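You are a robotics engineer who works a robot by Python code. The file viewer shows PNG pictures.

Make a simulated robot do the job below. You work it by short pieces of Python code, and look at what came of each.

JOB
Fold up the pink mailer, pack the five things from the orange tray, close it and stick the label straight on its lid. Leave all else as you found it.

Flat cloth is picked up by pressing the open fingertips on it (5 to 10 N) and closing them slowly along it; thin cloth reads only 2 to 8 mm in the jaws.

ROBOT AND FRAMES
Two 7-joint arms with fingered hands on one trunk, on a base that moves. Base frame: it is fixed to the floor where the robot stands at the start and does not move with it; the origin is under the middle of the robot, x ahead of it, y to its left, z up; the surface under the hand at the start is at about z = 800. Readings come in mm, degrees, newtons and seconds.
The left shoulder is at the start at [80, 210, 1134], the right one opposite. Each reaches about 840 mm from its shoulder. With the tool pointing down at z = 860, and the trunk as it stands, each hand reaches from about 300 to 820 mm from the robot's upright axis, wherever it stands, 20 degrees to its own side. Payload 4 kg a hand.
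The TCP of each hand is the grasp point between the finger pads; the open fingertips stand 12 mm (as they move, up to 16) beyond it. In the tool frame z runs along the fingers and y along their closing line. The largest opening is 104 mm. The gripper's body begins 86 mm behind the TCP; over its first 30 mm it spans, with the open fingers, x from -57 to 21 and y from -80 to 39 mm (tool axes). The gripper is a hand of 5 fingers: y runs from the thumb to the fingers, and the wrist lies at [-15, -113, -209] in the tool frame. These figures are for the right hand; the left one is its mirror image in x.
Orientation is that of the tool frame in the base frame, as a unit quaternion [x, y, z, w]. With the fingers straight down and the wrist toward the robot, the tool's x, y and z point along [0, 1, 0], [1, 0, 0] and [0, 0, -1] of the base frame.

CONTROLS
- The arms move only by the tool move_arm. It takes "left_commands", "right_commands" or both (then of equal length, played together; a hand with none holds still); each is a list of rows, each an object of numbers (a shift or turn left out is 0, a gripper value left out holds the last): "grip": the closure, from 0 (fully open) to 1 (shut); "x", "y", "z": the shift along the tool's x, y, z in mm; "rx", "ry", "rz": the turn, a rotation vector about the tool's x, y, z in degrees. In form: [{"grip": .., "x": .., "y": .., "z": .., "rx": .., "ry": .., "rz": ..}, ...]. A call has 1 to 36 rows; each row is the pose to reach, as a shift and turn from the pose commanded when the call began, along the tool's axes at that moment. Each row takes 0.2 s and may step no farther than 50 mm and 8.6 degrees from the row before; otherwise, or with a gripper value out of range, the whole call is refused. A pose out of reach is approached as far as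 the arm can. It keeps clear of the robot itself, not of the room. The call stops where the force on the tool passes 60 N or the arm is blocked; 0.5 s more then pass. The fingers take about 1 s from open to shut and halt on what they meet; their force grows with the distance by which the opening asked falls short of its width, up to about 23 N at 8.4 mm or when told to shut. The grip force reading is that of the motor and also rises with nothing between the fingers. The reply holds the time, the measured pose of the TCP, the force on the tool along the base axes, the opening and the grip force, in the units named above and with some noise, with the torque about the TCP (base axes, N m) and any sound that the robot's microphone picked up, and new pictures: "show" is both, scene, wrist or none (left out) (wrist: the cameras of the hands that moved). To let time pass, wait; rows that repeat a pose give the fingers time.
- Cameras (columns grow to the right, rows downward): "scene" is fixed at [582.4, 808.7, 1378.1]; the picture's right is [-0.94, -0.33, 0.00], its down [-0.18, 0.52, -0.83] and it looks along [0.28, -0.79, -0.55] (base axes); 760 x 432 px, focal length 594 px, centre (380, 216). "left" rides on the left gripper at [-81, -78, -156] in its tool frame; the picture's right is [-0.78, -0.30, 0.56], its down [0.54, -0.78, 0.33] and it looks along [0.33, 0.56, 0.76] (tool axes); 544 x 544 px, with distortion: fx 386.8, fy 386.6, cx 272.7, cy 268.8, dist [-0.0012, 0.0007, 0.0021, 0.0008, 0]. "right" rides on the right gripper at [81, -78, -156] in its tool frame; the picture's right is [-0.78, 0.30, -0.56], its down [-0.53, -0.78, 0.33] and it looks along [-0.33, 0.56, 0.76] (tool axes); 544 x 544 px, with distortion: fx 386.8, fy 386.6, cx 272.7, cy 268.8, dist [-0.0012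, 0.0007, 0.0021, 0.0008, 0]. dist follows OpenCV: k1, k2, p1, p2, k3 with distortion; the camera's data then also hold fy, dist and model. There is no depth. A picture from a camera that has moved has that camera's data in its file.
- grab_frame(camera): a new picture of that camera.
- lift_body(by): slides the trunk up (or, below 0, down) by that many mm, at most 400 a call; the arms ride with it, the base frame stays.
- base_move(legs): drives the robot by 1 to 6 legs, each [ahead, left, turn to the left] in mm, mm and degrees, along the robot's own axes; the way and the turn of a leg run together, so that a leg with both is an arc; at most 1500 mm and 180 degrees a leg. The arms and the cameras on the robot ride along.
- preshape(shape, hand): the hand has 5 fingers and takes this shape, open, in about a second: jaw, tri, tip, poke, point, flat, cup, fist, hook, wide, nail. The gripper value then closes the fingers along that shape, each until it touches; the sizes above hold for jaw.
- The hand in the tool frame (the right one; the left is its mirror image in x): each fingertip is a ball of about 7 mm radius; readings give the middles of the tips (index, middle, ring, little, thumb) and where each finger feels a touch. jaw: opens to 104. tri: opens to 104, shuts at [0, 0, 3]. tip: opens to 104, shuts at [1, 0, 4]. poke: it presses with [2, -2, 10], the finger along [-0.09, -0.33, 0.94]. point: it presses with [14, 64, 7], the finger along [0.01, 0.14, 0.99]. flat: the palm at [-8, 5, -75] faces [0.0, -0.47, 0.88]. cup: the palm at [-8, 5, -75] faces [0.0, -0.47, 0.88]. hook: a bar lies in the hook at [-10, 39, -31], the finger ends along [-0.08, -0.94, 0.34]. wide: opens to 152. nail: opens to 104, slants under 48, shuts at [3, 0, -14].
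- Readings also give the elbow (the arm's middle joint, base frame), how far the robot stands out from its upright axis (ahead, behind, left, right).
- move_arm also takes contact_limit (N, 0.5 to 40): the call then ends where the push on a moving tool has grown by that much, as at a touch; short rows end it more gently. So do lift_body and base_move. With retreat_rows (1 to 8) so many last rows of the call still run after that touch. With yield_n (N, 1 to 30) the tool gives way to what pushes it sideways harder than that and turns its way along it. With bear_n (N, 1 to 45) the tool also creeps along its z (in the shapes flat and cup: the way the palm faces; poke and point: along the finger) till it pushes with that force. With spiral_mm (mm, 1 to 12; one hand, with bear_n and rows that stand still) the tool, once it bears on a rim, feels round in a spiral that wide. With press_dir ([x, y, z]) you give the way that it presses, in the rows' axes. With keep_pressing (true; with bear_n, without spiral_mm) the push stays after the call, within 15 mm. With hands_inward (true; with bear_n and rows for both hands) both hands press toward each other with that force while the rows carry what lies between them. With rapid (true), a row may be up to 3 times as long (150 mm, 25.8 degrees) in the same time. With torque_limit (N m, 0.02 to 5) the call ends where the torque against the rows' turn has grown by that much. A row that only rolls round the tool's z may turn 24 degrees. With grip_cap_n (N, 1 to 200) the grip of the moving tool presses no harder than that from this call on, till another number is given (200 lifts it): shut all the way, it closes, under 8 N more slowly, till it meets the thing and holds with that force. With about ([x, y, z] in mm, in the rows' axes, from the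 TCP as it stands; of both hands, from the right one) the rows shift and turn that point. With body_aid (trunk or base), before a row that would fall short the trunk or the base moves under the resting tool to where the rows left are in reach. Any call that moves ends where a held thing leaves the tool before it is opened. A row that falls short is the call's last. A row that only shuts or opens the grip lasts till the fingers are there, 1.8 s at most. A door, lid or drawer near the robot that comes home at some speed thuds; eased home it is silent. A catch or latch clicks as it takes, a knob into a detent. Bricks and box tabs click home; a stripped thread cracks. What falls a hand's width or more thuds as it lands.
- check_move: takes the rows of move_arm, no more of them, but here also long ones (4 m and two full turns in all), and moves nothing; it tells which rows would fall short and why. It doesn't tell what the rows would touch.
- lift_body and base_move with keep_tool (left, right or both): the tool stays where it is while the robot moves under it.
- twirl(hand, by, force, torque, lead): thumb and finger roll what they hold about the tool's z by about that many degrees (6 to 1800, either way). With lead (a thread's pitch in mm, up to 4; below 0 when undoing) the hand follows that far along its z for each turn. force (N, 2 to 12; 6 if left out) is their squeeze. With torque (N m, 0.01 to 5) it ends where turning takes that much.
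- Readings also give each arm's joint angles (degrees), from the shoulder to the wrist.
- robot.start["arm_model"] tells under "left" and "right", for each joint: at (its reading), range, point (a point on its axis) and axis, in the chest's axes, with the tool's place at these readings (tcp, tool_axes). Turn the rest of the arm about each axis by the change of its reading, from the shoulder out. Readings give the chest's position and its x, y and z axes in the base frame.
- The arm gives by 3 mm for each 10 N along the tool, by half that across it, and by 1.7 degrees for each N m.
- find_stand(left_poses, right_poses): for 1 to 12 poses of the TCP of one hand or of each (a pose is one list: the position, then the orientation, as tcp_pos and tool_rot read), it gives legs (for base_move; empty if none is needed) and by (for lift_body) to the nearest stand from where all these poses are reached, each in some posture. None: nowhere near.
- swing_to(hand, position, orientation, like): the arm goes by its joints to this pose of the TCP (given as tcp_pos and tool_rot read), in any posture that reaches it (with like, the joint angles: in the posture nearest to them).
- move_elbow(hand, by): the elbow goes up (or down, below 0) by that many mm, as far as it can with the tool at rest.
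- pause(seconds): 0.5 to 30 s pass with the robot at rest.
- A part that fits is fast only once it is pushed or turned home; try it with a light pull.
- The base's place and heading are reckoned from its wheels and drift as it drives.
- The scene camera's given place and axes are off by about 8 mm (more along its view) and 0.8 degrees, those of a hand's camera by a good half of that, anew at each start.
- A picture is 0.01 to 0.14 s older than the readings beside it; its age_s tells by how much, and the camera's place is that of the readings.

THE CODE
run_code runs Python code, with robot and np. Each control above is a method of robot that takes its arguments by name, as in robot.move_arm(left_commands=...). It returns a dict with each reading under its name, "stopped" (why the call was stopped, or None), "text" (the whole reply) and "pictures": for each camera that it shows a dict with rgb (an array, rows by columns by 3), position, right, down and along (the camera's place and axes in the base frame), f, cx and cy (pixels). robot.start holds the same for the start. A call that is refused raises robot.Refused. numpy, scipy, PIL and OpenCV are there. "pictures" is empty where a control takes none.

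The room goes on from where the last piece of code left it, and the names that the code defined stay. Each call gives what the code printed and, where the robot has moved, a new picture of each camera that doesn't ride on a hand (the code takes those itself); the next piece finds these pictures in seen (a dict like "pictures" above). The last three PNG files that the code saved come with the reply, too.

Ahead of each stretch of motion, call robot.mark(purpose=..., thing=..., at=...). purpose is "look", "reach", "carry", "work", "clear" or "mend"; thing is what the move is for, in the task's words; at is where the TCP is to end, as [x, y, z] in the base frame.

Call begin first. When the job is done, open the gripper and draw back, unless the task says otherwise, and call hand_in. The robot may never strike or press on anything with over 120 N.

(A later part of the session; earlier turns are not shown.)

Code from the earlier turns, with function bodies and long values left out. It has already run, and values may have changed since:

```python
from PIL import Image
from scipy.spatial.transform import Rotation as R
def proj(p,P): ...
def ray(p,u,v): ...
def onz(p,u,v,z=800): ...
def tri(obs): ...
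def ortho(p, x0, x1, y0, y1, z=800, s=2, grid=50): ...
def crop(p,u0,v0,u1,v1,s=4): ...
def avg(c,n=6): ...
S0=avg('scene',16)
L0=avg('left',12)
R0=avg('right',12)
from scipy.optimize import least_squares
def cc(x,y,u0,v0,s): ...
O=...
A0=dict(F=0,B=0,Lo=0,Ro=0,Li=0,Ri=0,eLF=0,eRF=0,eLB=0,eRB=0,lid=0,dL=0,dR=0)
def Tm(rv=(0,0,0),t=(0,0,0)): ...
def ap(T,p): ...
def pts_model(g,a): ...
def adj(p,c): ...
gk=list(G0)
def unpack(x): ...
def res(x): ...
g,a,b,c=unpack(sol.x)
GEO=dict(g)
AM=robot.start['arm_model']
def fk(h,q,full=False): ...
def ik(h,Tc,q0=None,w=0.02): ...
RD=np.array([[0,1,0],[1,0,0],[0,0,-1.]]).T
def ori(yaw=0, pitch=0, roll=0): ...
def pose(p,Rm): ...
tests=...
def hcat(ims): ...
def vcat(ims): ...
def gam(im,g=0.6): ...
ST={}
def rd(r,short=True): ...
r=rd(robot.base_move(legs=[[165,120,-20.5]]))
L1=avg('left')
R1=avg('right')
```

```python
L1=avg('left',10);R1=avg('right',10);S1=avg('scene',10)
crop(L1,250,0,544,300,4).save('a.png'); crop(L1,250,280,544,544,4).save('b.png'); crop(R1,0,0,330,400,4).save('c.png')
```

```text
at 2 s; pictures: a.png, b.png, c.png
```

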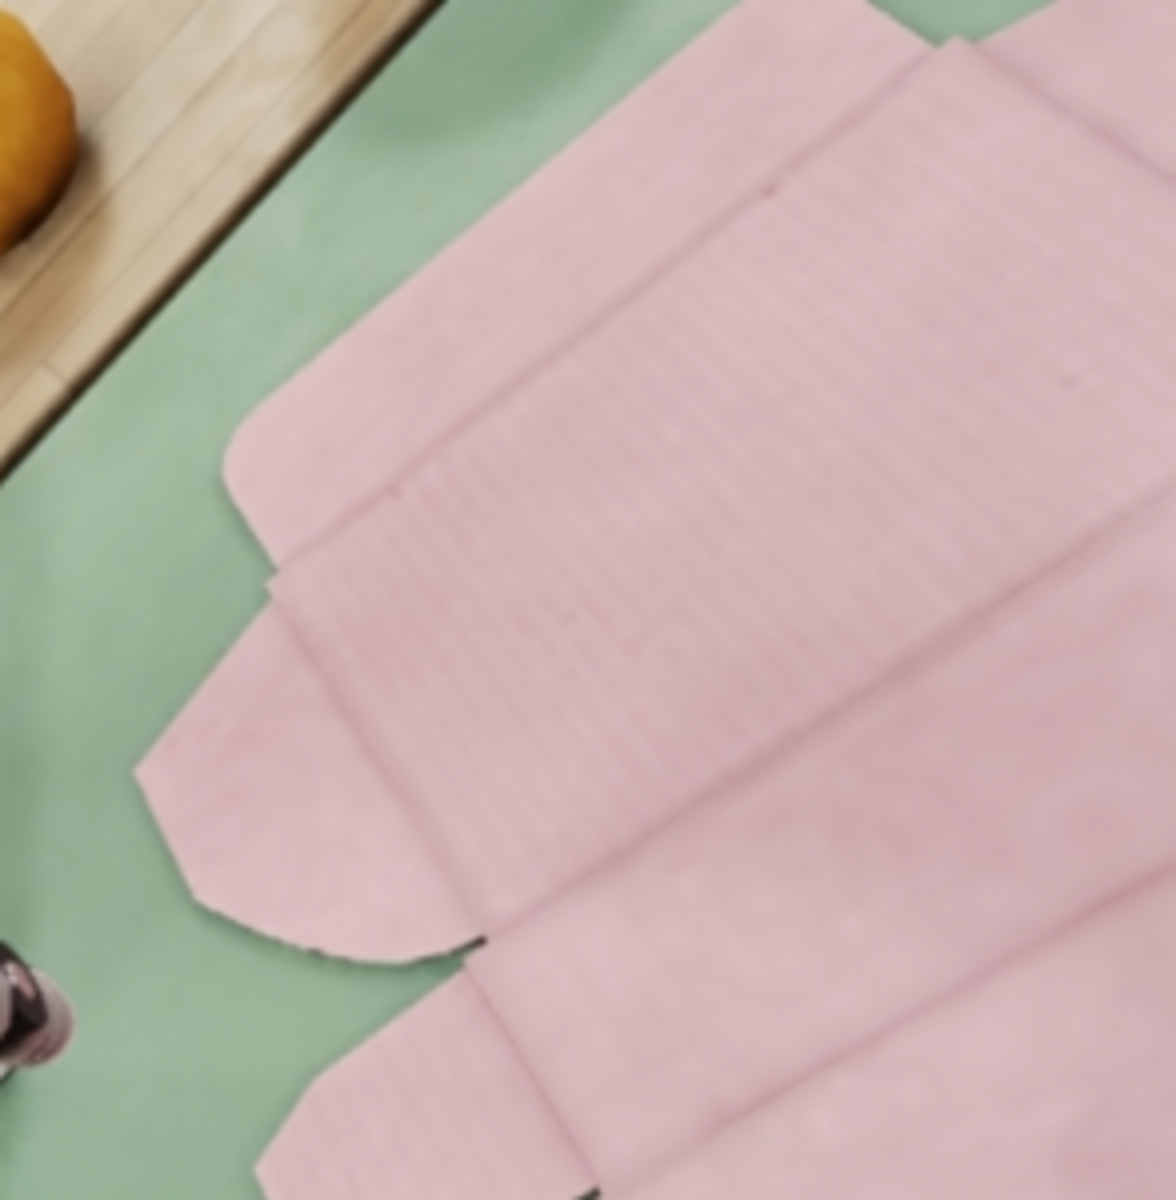

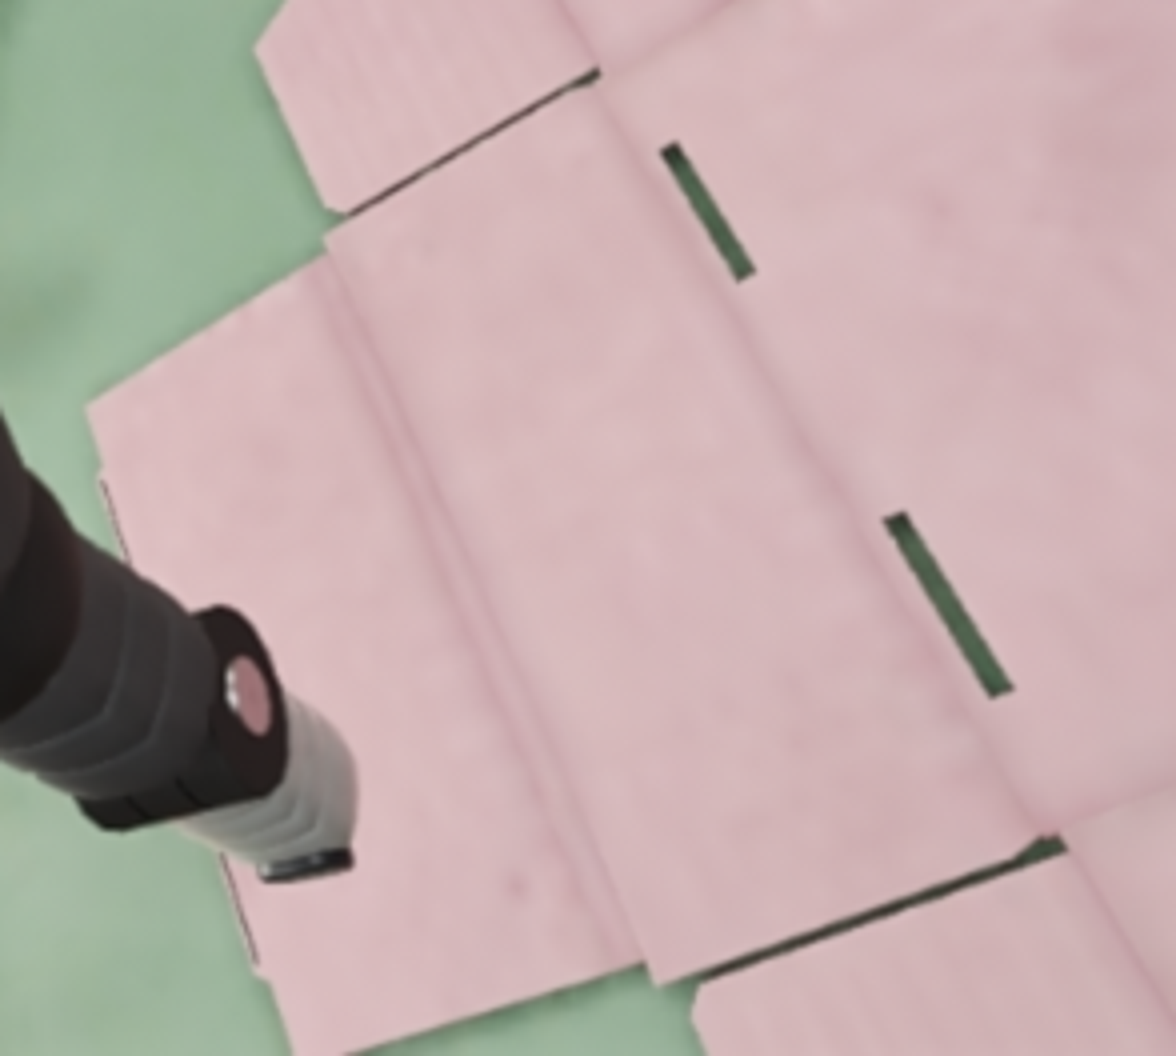

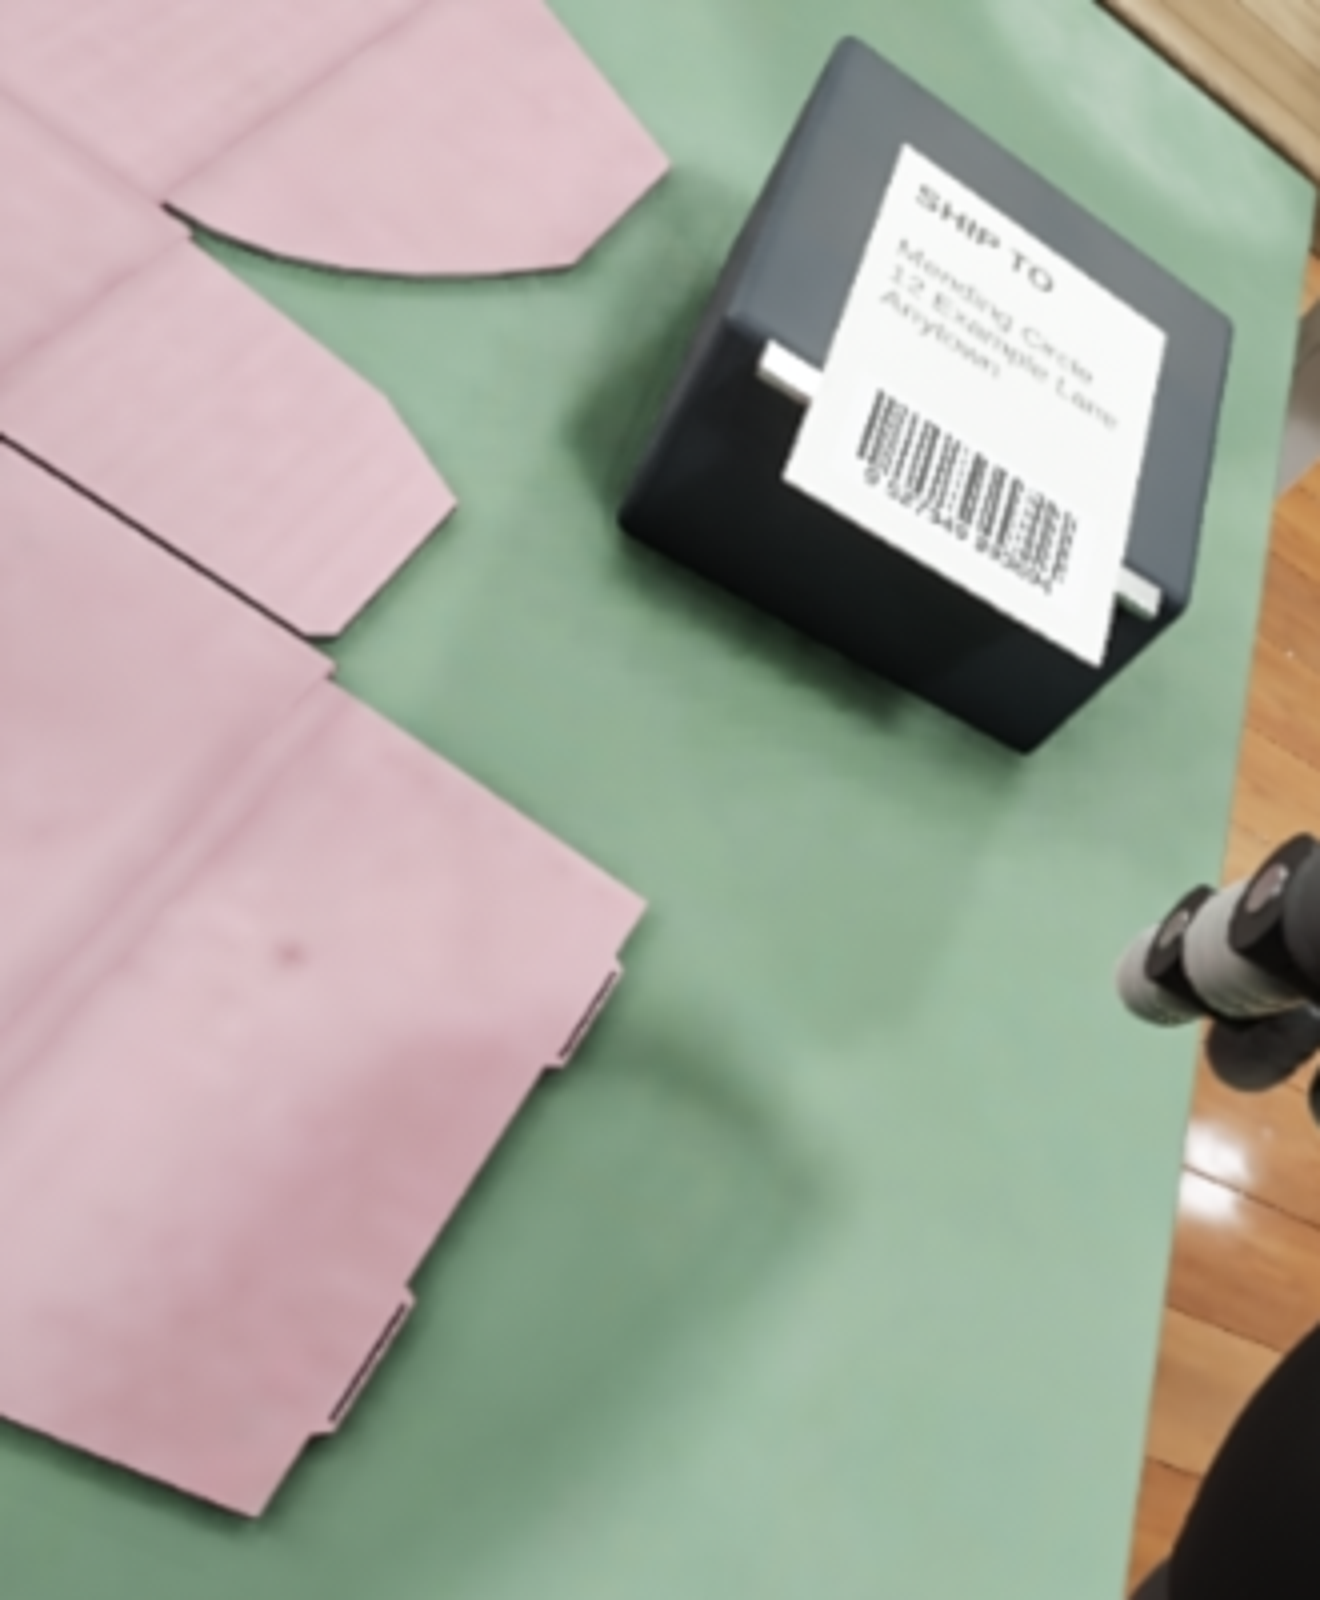

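```python
oL1={k:cc(*v,250,0,4) for k,v in {'lid1R':(960,36),'lid1L':(267,583),'d1L':(134,772),'d2L':(194,898),'lid0L':(486,938),'e0LB':(467,968),'e2LB':(314,1080),'e1LB':(254,1169)}.items()}
oL1.update({k:cc(*v,250,280,4) for k,v in {'baseLB':(600,72),'outLB':(324,236),'innLB':(85,408),'outLF':(655,986),'baseLF':(1062,842),'s1LB':(668,146),'s0LB':(746,277),'s0LF':(894,516),'s1LF':(1003,694)}.items()})
oR1={k:cc(*v,0,0,4) for k,v in {'lid0R':(164,203),'d1R':(671,166),'d2R':(574,262),'e0RB':(190,237),'e2RB':(385,395),'e1RB':(457,502),'outRB':(336,667),'innRB':(648,905),'innRF':(258,1515)}.items()}
O=[o for o in O if not (o[0]=='S' and o[1]=='e2RB')]
O2=[(n+'0',k,uv) for n,k,uv in O]+[('L1',k,v) for k,v in oL1.items()]+[('R1',k,v) for k,v in oR1.items()]
def tcp(h,st=None):
    st=ST if st is None else st
    return pose(st[h+'_tcp_pos'],R.from_quat(st[h+'_tool_rot']).as_matrix())
def move_cam(p,T):
    q=dict(p); q['position']=ap(T,p['position'])
    for k in('right','down','along'): q[k]=T[:3,:3]@p[k]
    return q
tipR=ap(tcp('right'),ST['right_fingertips'][0]); print('index tip px nominal',proj(R1,tipR), 'seen',cc(1168,975,0,0,4))
tipL=ap(tcp('left'),ST['left_fingertips'][0]); print('index tip px nominal',proj(L1,tipL), 'seen',cc(24,1016,250,0,4))
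def res2(x):
    g=dict(zip(gk,x[:len(gk)])); r=x[len(gk):]; b=r[:4]; c={'S':r[4:10],'L':r[10:16],'R':r[16:22]}; od=r[22:25]; ex=r[25:49].reshape(4,6)
    P=pts_model(g,A0); T=Tm((0,0,b[3]),b[:3]); To=Tm((0,0,0),(180,86,0))@Tm((0,0,od[2]),(od[0],od[1],0))@Tm((0,0,0),(-180,-86,0))
    cams={'S0':move_cam(adj(S0,c['S']),To),'L0':move_cam(adj(L0,c['L']+ex[0]),To),'R0':move_cam(adj(R0,c['R']+ex[1]),To),'L1':adj(L1,c['L']+ex[2]),'R1':adj(R1,c['R']+ex[3])}
    e=[(proj(cams[n],ap(T,P[k]))-uv)/0.5 for n,k,uv in O2]
    e+=[(proj(adj(R1,c['R']),tipR)-cc(1168,975,0,0,4))/2,(proj(adj(L1,c['L']),tipL)-cc(24,1016,250,0,4))/2]
    pr=[c['S']/np.array([6,6,12,.6,.6,.6]),c['L']/np.array([3,3,4,.35,.35,.35]),c['R']/np.array([3,3,4,.35,.35,.35]),od/np.array([4,4,.4]),(ex/np.array([.5,.5,.5,.08,.08,.08])).ravel(),[(b[2]-802)/15,(g['Hf']-72),(g['hw']-g['hb']-3)/1,(g['Hb']-71)/5]]
    res2.cams=cams; res2.To=To
    return np.concatenate(e+pr)
x0=np.array([GEO[k] for k in gk]+[667,-90,804,-20.5]+[0]*45,float)
sol=least_squares(res2,x0,loss='soft_l1'); x=sol.x; rr=res2(x)
sd=np.sqrt(np.diag(np.linalg.pinv(sol.jac.T@sol.jac)))
np.set_printoptions(suppress=True,precision=1,linewidth=160)
GEO=dict(zip(gk,x[:len(gk)].tolist())); r_=x[len(gk):]
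print({k:round(v,1) for k,v in GEO.items()}); print('box',r_[:4],sd[len(gk):][:4]); print('cal',np.round(r_[4:22].reshape(3,6),2).tolist(),'odo',r_[22:25])
print('rms',np.sqrt(((rr[:2*len(O2)]*.5)**2).mean()))
CAL={'left':r_[10:16].copy(),'right':r_[16:22].copy()}; SC=res2.cams['S0']; CAMS=dict(res2.cams)
TB=Tm((0,0,r_[3]),(r_[0],r_[1],r_[2]-2))
def inv(T): return np.linalg.inv(T)
def W(p): return ap(TB,p)
def B(p): return ap(inv(TB),p)
for n,(a_,b_) in {'labFL':((783,478),(1308,688)),'labBL':((904,143),(1446,482))}.items():
    print(n,tri([(CAMS['R1'],*cc(*a_,0,0,4)),(CAMS['R0'],*cc(*b_,0,0,4))]))
```

```text
index tip px nominal [287.71307935 248.3978234 ] seen (291.5, 243.25)
index tip px nominal [257.40273561 245.14927612] seen (255.5, 253.5)
{'hw': 120.6, 'hd': 78.8, 'hb': 117.6, 'Ho': 72.4, 'ou': 78.2, 'Hi': 76.3, 'iu': 70.9, 'Hf': 72.0, 'Hb': 72.3, 'e1v': 71.7, 'e1h': 52.5, 'e2v': 46.8, 'e2h': 65.2, 'e0h': 69.4, 'lw': 109.6, 'll': 147.7, 'd1u': 119.3, 'd1v': 62.6, 'd2u': 64.4, 'd2v': 62.7, 's0': 25.0, 's1': 56.5, 'sv': 113.5}
box [663.6 -95.8 805.1 -20.8] [2.3 1.3 3.9 0.2]
cal [[2.28, -1.08, -4.9, -0.44, 0.09, 0.29], [-0.53, -3.59, -3.0, 0.23, 0.42, 0.08], [-1.51, 2.1, 4.33, -0.11, -0.12, -0.22]] odo [-2.3 -0.9 -0.3]
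rms 0.3725028168776274
labFL (array([ 691.4, -367. ,  879.7]), [0.14882834470439976, 0.1488283447041697])
labBL (array([ 801.6, -386.7,  880.2]), [0.05703711855280916, 0.05703711855300884])
at 2 s; pictures: none, as the robot has not moved
```

```python
S0c=adj(S0,r_[4:10]); TL0=tcp('left',robot.start)
def onplane_tool(p,T,u,v,xv):
    o=ap(inv(T),p['position']); d=T[:3,:3].T@ray(p,u,v); return o+d*(xv-o[0])/d[0]
for n,(px,xv) in {'litMCP':((325,860),48),'litPIP':((228,977),52),'litDIP':((167,1027),50),'ringMCP':((288,815),30),'ringPIP':((147,950),36),'ringDIP':((97,1042),35),'ringtip':((103,1085),28),'midMCP':((270,770),11),'midPIP':((115,912),19),'thb':((600,830),0),'thMCP':((605,915),0),'thIP':((617,1055),9),'thtip':((627,1120),0),'flange':((770,620),15),'fl_low':((810,750),15),'fl_top':((650,570),15),'palmlow':((660,815),40),'palmfront':((360,890),50),'backtop':((300,700),5),'w_low':((965,670),15)}.items():
    print(n,onplane_tool(S0c,TL0,*cc(*px,520,0,5),xv))
```

```text
litMCP [ 48.   21.6 -82.6]
litPIP [ 52.   36.5 -52.1]
litDIP [ 50.   47.4 -35.4]
ringMCP [ 30.   30.5 -82.6]
ringPIP [ 36.   54.9 -46.2]
ringDIP [ 35.   62.4 -18.8]
ringtip [28.  59.5 -2.7]
midMCP [ 11.   35.9 -83.3]
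midPIP [ 19.   63.9 -45. ]
thb [  0.  -36.4 -75. ]
thMCP [ -0.  -42.3 -53.9]
thIP [  9.  -51.7 -23.2]
thtip [  0.  -59.2  -0.7]
flange [  15.   -55.6 -136.1]
fl_low [  15.   -70.4 -108.3]
fl_top [  15.   -30.6 -143.7]
palmlow [  40.   -42.  -100.7]
palmfront [ 50.   13.3 -77.7]
backtop [  5.   32.4 -98.6]
w_low [  15.   -93.9 -130.7]
at 2 s; pictures: none, as the robot has not moved
```

```python
from scipy.spatial.transform import Slerp, RotationSpline
from scipy.interpolate import CubicSpline, PchipInterpolator
CMD={h:tcp(h) for h in('left','right')}; GRIP={'left':0.,'right':0.}
def BP(p,yaw=0,pitch=0,roll=0,pt=(0,0,0),Rm=None):
    # pose of the tool in the base frame, with tool point pt at box-frame point p
    Rm=ori(yaw,pitch,roll) if Rm is None else Rm
    return TB@pose(np.asarray(p,float)-Rm@np.asarray(pt,float),Rm)
def rot_d(A,Bm): return np.degrees(np.linalg.norm(R.from_matrix(A[:3,:3].T@Bm[:3,:3]).as_rotvec()))
def plan(h,vias,v=35,w=7,n=None,ease=True):
    # vias: list of pose or (pose,grip); returns dense smooth list of (pose,grip)
    Ts=[CMD[h]];gs=[GRIP[h]]
    for x in vias:
        if isinstance(x,tuple): Ts.append(x[0]); gs.append(gs[-1] if x[1] is None else x[1])
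        else: Ts.append(x); gs.append(gs[-1])
    d=[max(np.linalg.norm(Ts[i+1][:3,3]-Ts[i][:3,3])/v,rot_d(Ts[i],Ts[i+1])/w,abs(gs[i+1]-gs[i])*5,1e-3) for i in range(len(Ts)-1)]
    s=np.concatenate([[0],np.cumsum(d)])
    P=PchipInterpolator(s,np.array([T[:3,3] for T in Ts])); Q=Slerp(s,R.from_matrix([T[:3,:3] for T in Ts]))
    if n is None: n=max(1,int(np.ceil(s[-1]+(1.5 if ease else 0))))
    sp=np.ones(n)
    if ease and n>=4: sp[0]=sp[-1]=0.45; sp[1]=sp[-2]=0.85
    u=np.minimum(np.cumsum(sp)/sp.sum()*s[-1],s[-1])
    return [(pose(P(t),Q(t).as_matrix()),float(np.interp(t,s,gs))) for t in u]
def rows(h,seq):
    out=[];T0i=inv(CMD[h])
    for T,g in seq:
        D=T0i@T; rv=np.degrees(R.from_matrix(D[:3,:3]).as_rotvec())
        out.append(dict(x=float(D[0,3]),y=float(D[1,3]),z=float(D[2,3]),rx=float(rv[0]),ry=float(rv[1]),rz=float(rv[2]),grip=float(np.clip(g,0,1))))
    return out
def angs(Tb):
    Rm=Tb[:3,:3]@RD.T; y,r,p=R.from_matrix(Rm).as_euler('ZXY',degrees=True); return np.array([y,-p,r])
def status(hs=('left','right')):
    for h in hs:
        Tb=inv(TB)@tcp(h); F=TB[:3,:3].T@np.array(ST[h+'_force']); tips=ap(Tb,ST[h+'_fingertips'])
        print(h,'tcp',Tb[:3,3],'ypr',angs(Tb),'F',F,'gap',ST[h+'_finger_gap'],'gf',ST[h+'_grasp_force'],'idx',tips[0],'thumb',tips[4],'q',np.round(ST[h+'_joint angles']).astype(int).tolist(),'err',round(np.linalg.norm(tcp(h)[:3,3]-CMD[h][:3,3]),1))
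KNOWN=('time','left_tcp','right_tcp','left_tool','right_tool','left_force:','right_force:','left_ft','right_ft','left_finger_gap','right_finger_gap','left_grasp','right_grasp','left_shape','right_shape','left_fingertips','right_fingertips','left_joint','right_joint','left_elbow','right_elbow','trunk travel','robot x','stands out','chest')
def extra(r):
    for l in r['text'].split('\n'):
        if l.strip() and not l.startswith(KNOWN): print('  >',l)
def run(L=None,Rr=None,check=False,quiet=False,**kw):
    seqs={h:s for h,s in(('left',L),('right',Rr)) if s}
    n=max(len(s) for s in seqs.values())
    for h in seqs: seqs[h]=list(seqs[h])+[seqs[h][-1]]*(n-len(seqs[h]))
    if check:
        r=robot.check_move(**{h+'_commands':rows(h,s[:36]) for h,s in seqs.items()}); print('CHECK',n,r['text']); return r
    for i in range(0,n,36):
        a={h+'_commands':rows(h,s[i:i+36]) for h,s in seqs.items()}
        r=rd(robot.move_arm(**a,**kw))
        for h,s in seqs.items():
            T,g=s[i:i+36][-1]
            if r['stopped'] or 'bear_n' in kw or 'yield_n' in kw: CMD[h]=tcp(h)
            else: CMD[h]=T
            GRIP[h]=g
        if not quiet: extra(r)
        if r['stopped']: print('STOPPED',r['stopped']); break
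    if not quiet: status(list(seqs))
    return r
def both(vl,vr,v=35,w=7,**kw):
    n=max(len(plan('left',vl,v,w)),len(plan('right',vr,v,w)))
    return run(plan('left',vl,v,w,n=n),plan('right',vr,v,w,n=n),**kw)
def mark(p,thing,T): robot.mark(purpose=p,thing=thing,at=[round(float(x),1) for x in (T[:3,3] if np.ndim(T)==2 else T)])
def cam(h,n=4):
    p=avg(h,n)
    if h=='scene': q=dict(SC); q['rgb']=p['rgb']; return q
    return adj(p,CAL[h])
def look(fn='a.png',hs=('left','right'),s=1.4,sc=None):
    global PL,PR,PS
    PL,PR,PS=cam('left'),cam('right'),cam('scene')
    hcat([Image.fromarray({'left':PL,'right':PR}[h]['rgb']).resize((int(544*s),)*2,Image.BICUBIC) for h in hs]).save(fn)
    if sc: crop(PS,*sc).save('s.png')
status()
vl=[(BP((-135,65,50),-10,12),0.62)]
vr=[(BP((-10,-190,90),40,5),0.6),(BP((15,-70,25),70,5),1.0)]
both(vl,vr,check=True)
```

```text
left tcp [ 18.3 162.7 176.2] ypr [-0.3 -0.1 -0.1] F [-0.2 -0.4 -0.6] gap 103.8 gf 0.2 idx [ 76.2 156.2 173.1] thumb [-41.  163.1 175.1] q [-4, 48, -1, 103, -2, -114, 4] err 0.0
right tcp [ -38.7 -332.4  149.1] ypr [-0.1 -0.2 -0. ] F [-0.5 -0.2  0.3] gap 103.5 gf 0.0 idx [  19.3 -326.   145.2] thumb [ -97.4 -331.8  147.1] q [19, 41, 8, 109, 12, -116, -18] err 0.0
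CHECK 12 every row is in reach
left fingertips at the last pose, as now bent (base frame): [[606.0, -21.0, 863.0], [616.0, -7.0, 863.0], [625.0, 8.0, 867.0], [626.0, 24.0, 885.0], [511.0, 43.0, 840.0]]
right fingertips at the last pose, as now bent (base frame): [[688.0, -119.0, 831.0], [701.0, -129.0, 830.0], [714.0, -140.0, 834.0], [723.0, -153.0, 853.0], [616.0, -211.0, 821.0]]
at 2 s; pictures: scene
```

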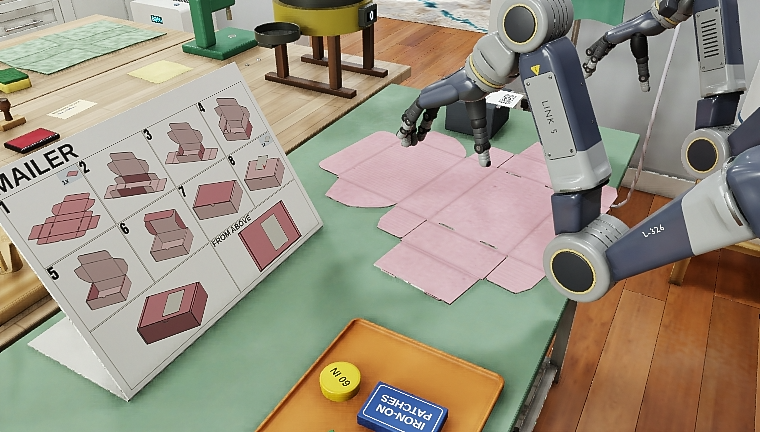

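```python
vl=[(BP((-138,65,42),0,10),0.62)]
mark('reach','pink mailer (front wall)',vl[0][0])
r=rd(robot.preshape(shape='nail',hand='left')); extra(r); print(ST['left_fingertips'])
r=both(vl,vr)
print(ST['left_fingertips'],ST['right_fingertips'],ST['chest position'])
look(sc=(440,120,700,330,5))
```

```text
[[-1.7, 58.0, 3.5], [9.1, -3.7, -42.8], [24.5, -8.1, -50.4], [36.7, -8.5, -56.2], [0.1, -59.3, 1.2]]
  > left joints allow a turn about the tool's z of: [270.0, -40.0]
  > right joints allow a turn about the tool's z of: [180.0, -130.0]
left tcp [-137.1   65.4   44.7] ypr [0.  9.8 0.1] F [ 0.1 -0.1 -0.5] gap 39.9 gf 0.1 idx [-112.7   63.5   63.1] thumb [-166.6   63.6   55. ] q [-22, -2, -18, 129, -29, -89, 31] err 2.9
right tcp [ 15.1 -69.7  25.5] ypr [69.9  5.1 -0.2] F [ 0.2 -0.2 -0.3] gap 0.1 gf 22.8 idx [  9.3 -62.7  21.8] thumb [ 14.9 -70.1  24.3] q [0, 36, -3, 80, 40, -95, -56] err 0.6
[[-1.9, 27.2, -13.9], [9.7, -3.9, -46.2], [25.1, -7.2, -55.4], [36.7, -8.6, -63.0], [-1.8, -27.3, -15.1]] [[7.9, 4.2, 4.1], [-9.8, 1.6, 2.3], [-26.3, 4.0, 1.4], [-42.9, 6.6, -12.0], [0.1, -0.5, 1.2]] [184.0, 87.5, 1133.4]
at 7 s; pictures: scene, a.png, s.png
```

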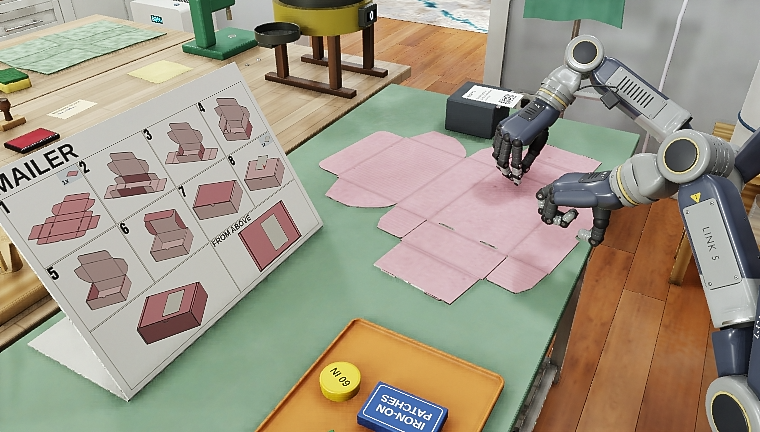

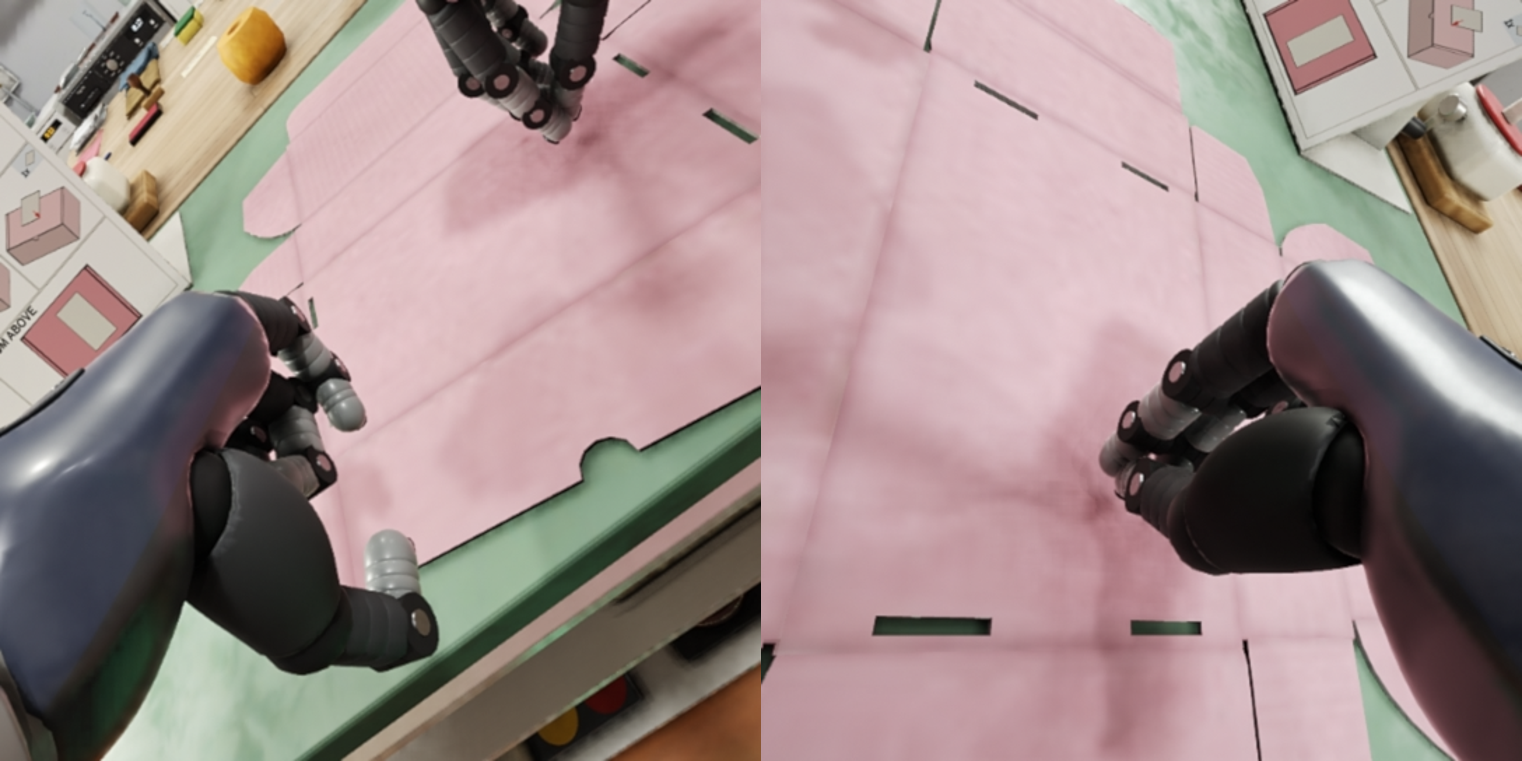

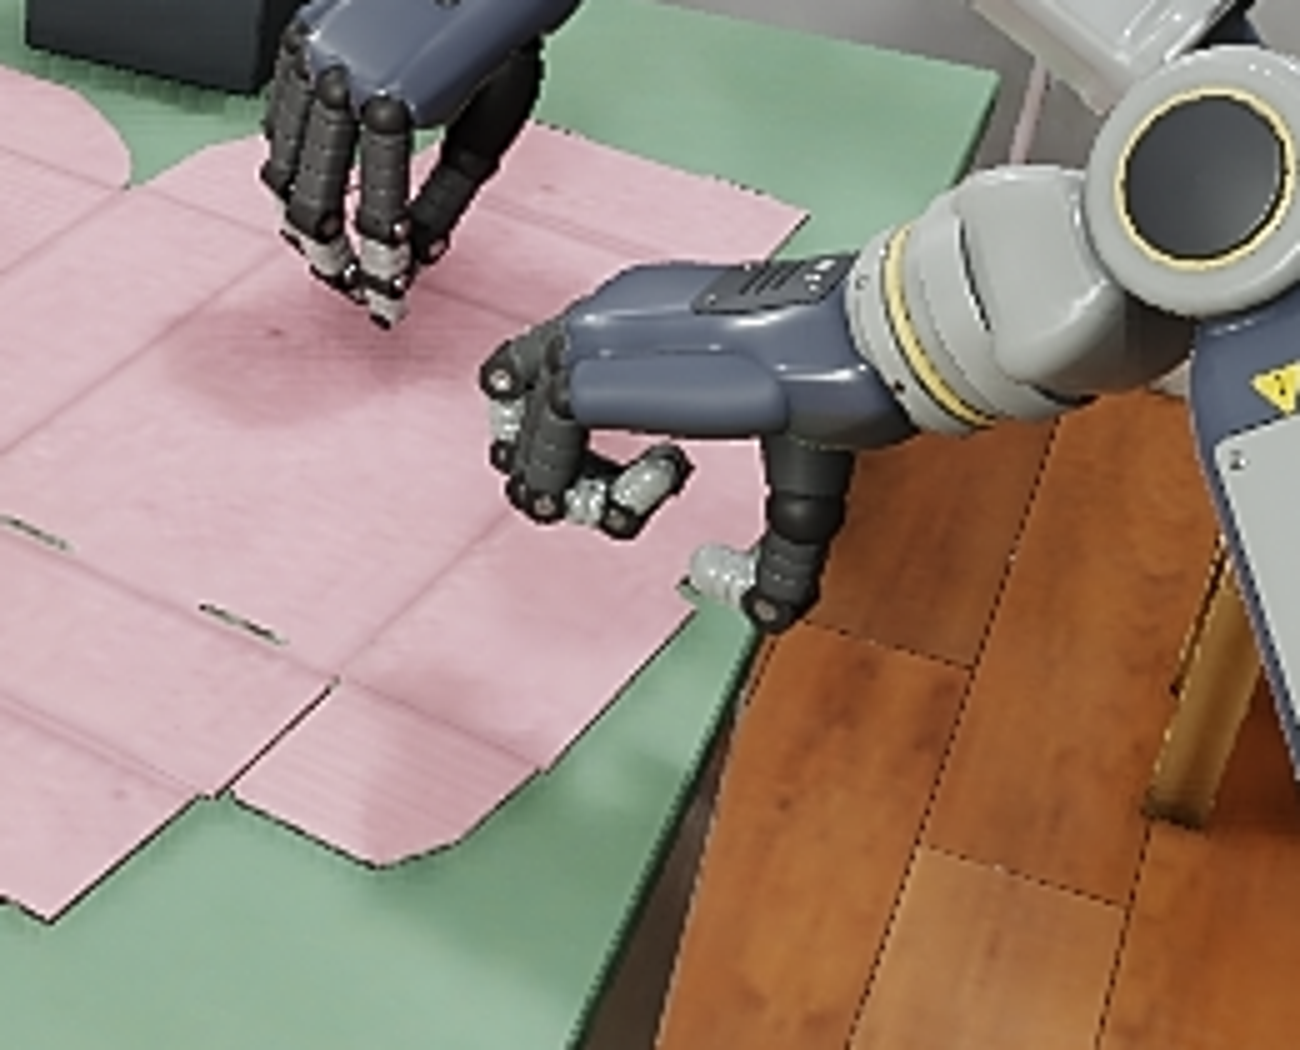

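```python
TLn=tcp('left')
gam(hcat([crop(PL,230,365,330,490,7),crop(PL,200,230,290,355,7)])).save('a.png')
gam(crop(PS,525,180,625,260,12),0.8).save('b.png')
print('tip px',proj(PL,ap(TLn,ST['left_fingertips'][4])),proj(PL,ap(TLn,ST['left_fingertips'][0])),proj(PS,ap(TLn,ST['left_fingertips'][4])))
for xv in(-9,-11,-13): print('IP',onplane_tool(PL,TLn,301,444.5,xv))
print('IP scene',onplane_tool(PS,TLn,*cc(765,610,440,120,5),9),'tip scene',onplane_tool(PS,TLn,*cc(713,568,440,120,5),-2))
p=robot.grab_frame(camera='left')['pictures']['left']; print(ap(inv(TLn),p['position']))
```

```text
tip px [275.8 396.8] [244.2 293.5] [581.4 233.2]
IP [ -9.  -49.7 -20.6]
IP [-11.  -50.4 -24.4]
IP [-13.  -51.1 -28.1]
IP scene [  9.  -48.8 -19.7] tip scene [ -2.  -28.2 -15.7]
[ -80.8  -77.7 -156. ]
at 7 s; pictures: a.png, b.png
```

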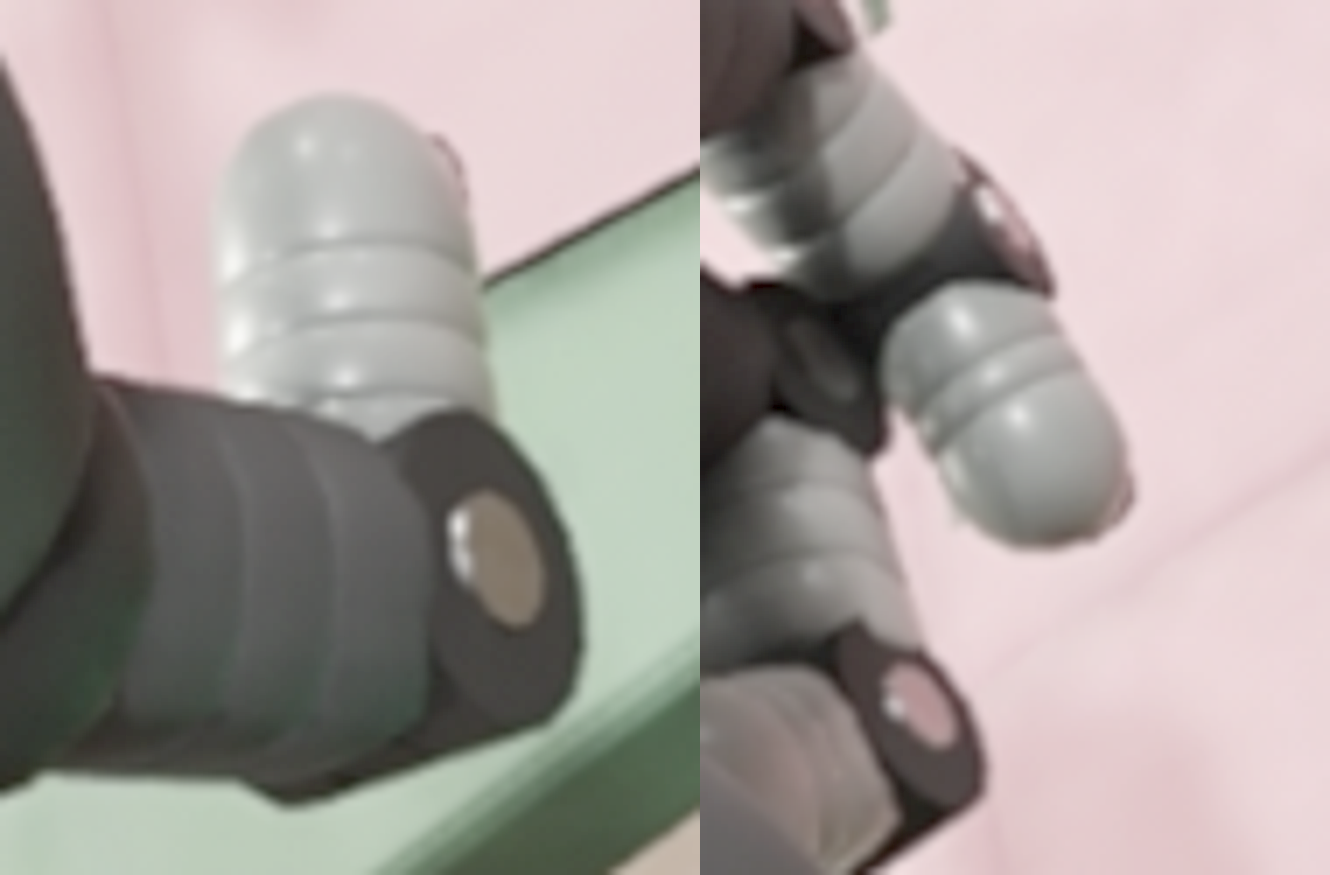

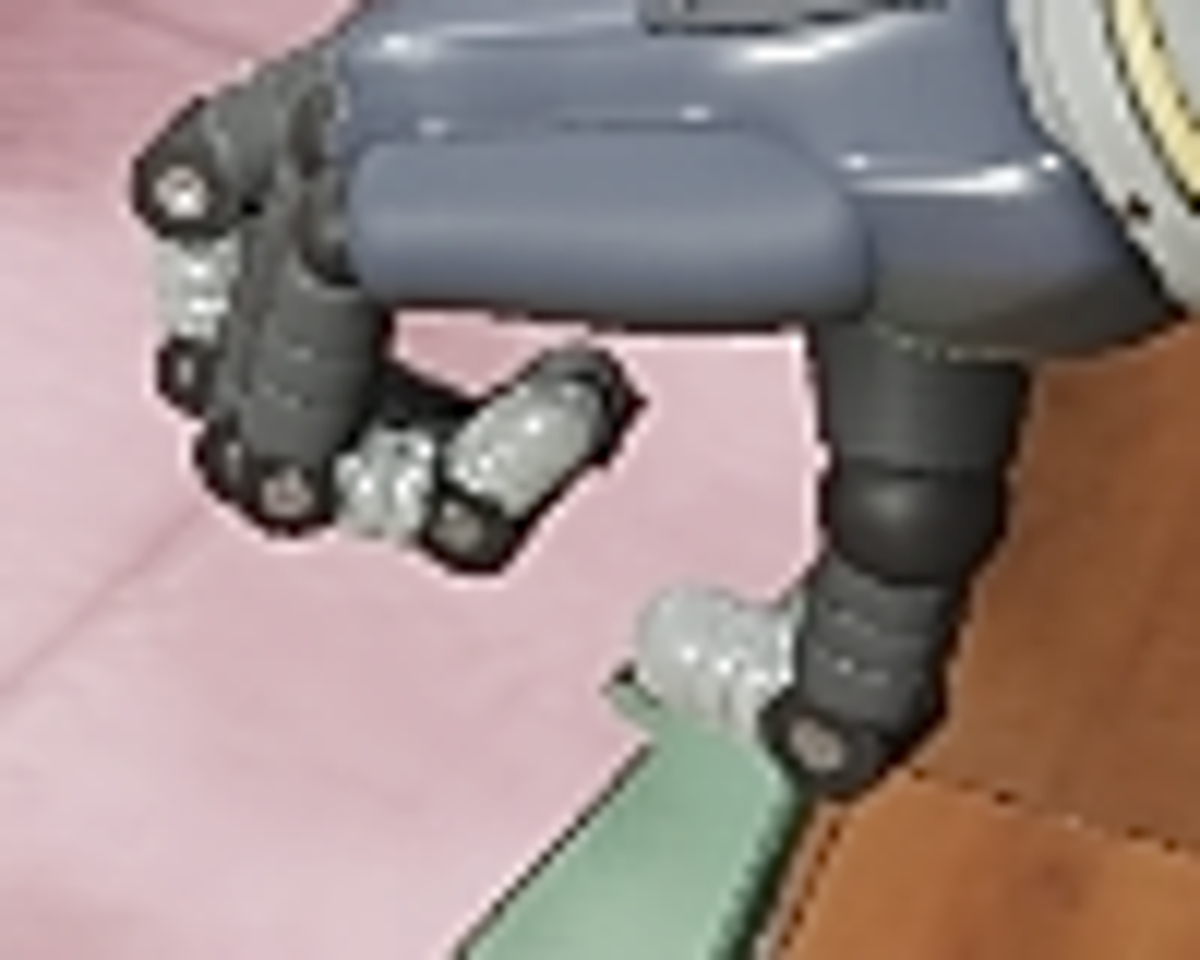

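```python
def shiftB(T,d):
    T2=T.copy(); T2[:3,3]+=TB[:3,:3]@np.asarray(d,float); return T2
def press(h,F,n=3,d=(0,0,-1),keep=True,**kw):
    dt=CMD[h][:3,:3].T@TB[:3,:3]@np.asarray(d,float)
    seq=[(CMD[h],GRIP[h])]*n
    a=dict(bear_n=F,press_dir=[float(x) for x in dt/np.linalg.norm(dt)],**kw)
    if keep: a['keep_pressing']=True
    return run(seq if h=='left' else None,seq if h=='right' else None,**a)
def one(h,vias,v=35,w=7,n=None,ease=True,**kw):
    s=plan(h,vias,v,w,n,ease); return run(s if h=='left' else None,s if h=='right' else None,**kw)
mark('work','pink mailer (hold the base down)',BP((15,-70,12),70,5))
r=one('right',[BP((15,-70,3),70,5)],v=4,ease=False,contact_limit=4)
r=press('right',12)
```

```text
> right joints allow a turn about the tool's z of: [230.0, -130.0]
  > stopped in row 6 (right hand): the force on the tool changed by as much as was asked; the commanded pose now lies on the row's line, as far along as the tool got
STOPPED stopped in row 6 (right hand): the force on the tool changed by as much as was asked; the commanded pose now lies on the row's line, as far along as the tool got
right tcp [ 15.4 -68.8  12.6] ypr [69.9  5.  -0.1] F [ 0.2 -0.7 -0.3] gap 0.1 gf 23.2 idx [  9.5 -61.8   8.9] thumb [ 15.2 -69.1  11.4] q [0, 34, -3, 80, 40, -93, -58] err 0.0
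  > left_mean force: [0.18, -0.16, 0.23]
  > right_mean force: [-1.33, 0.39, 8.94]
  > right_still pressing with: 12
  > right joints allow a turn about the tool's z of: [230.0, -130.0]
right tcp [ 15.6 -68.2  12.2] ypr [70.   5.6 -0.4] F [-2.3  0.2 12.4] gap 0.1 gf 23.3 idx [  9.8 -61.2   8.5] thumb [ 15.4 -68.6  11. ] q [0, 34, -3, 79, 40, -93, -58] err 0.0
at 9 s; pictures: scene
```

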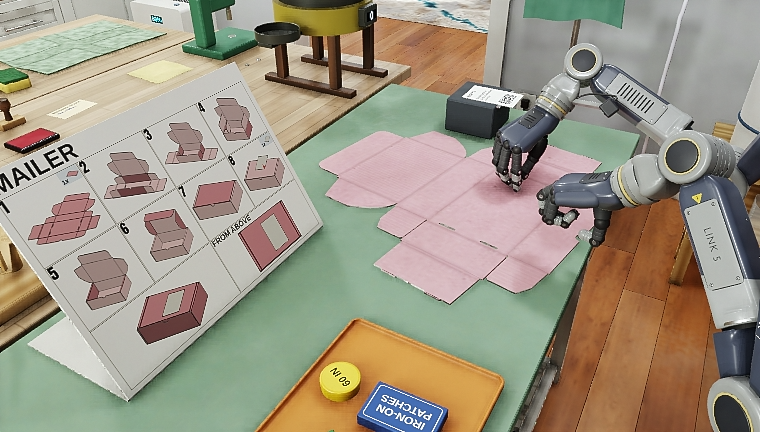

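```python
def orthoB(p,x0,x1,y0,y1,z=2,s=3,grid=20):
    return ortho(move_cam(p,inv(TB)),x0,x1,y0,y1,z,s,grid)
PL=cam('left');PR=cam('right')
orthoB(PL,-220,100,-160,140,s=3).save('a.png'); orthoB(PR,-140,160,-160,240,s=2.5).save('b.png')
```

```text
at 9 s; pictures: a.png, b.png
```

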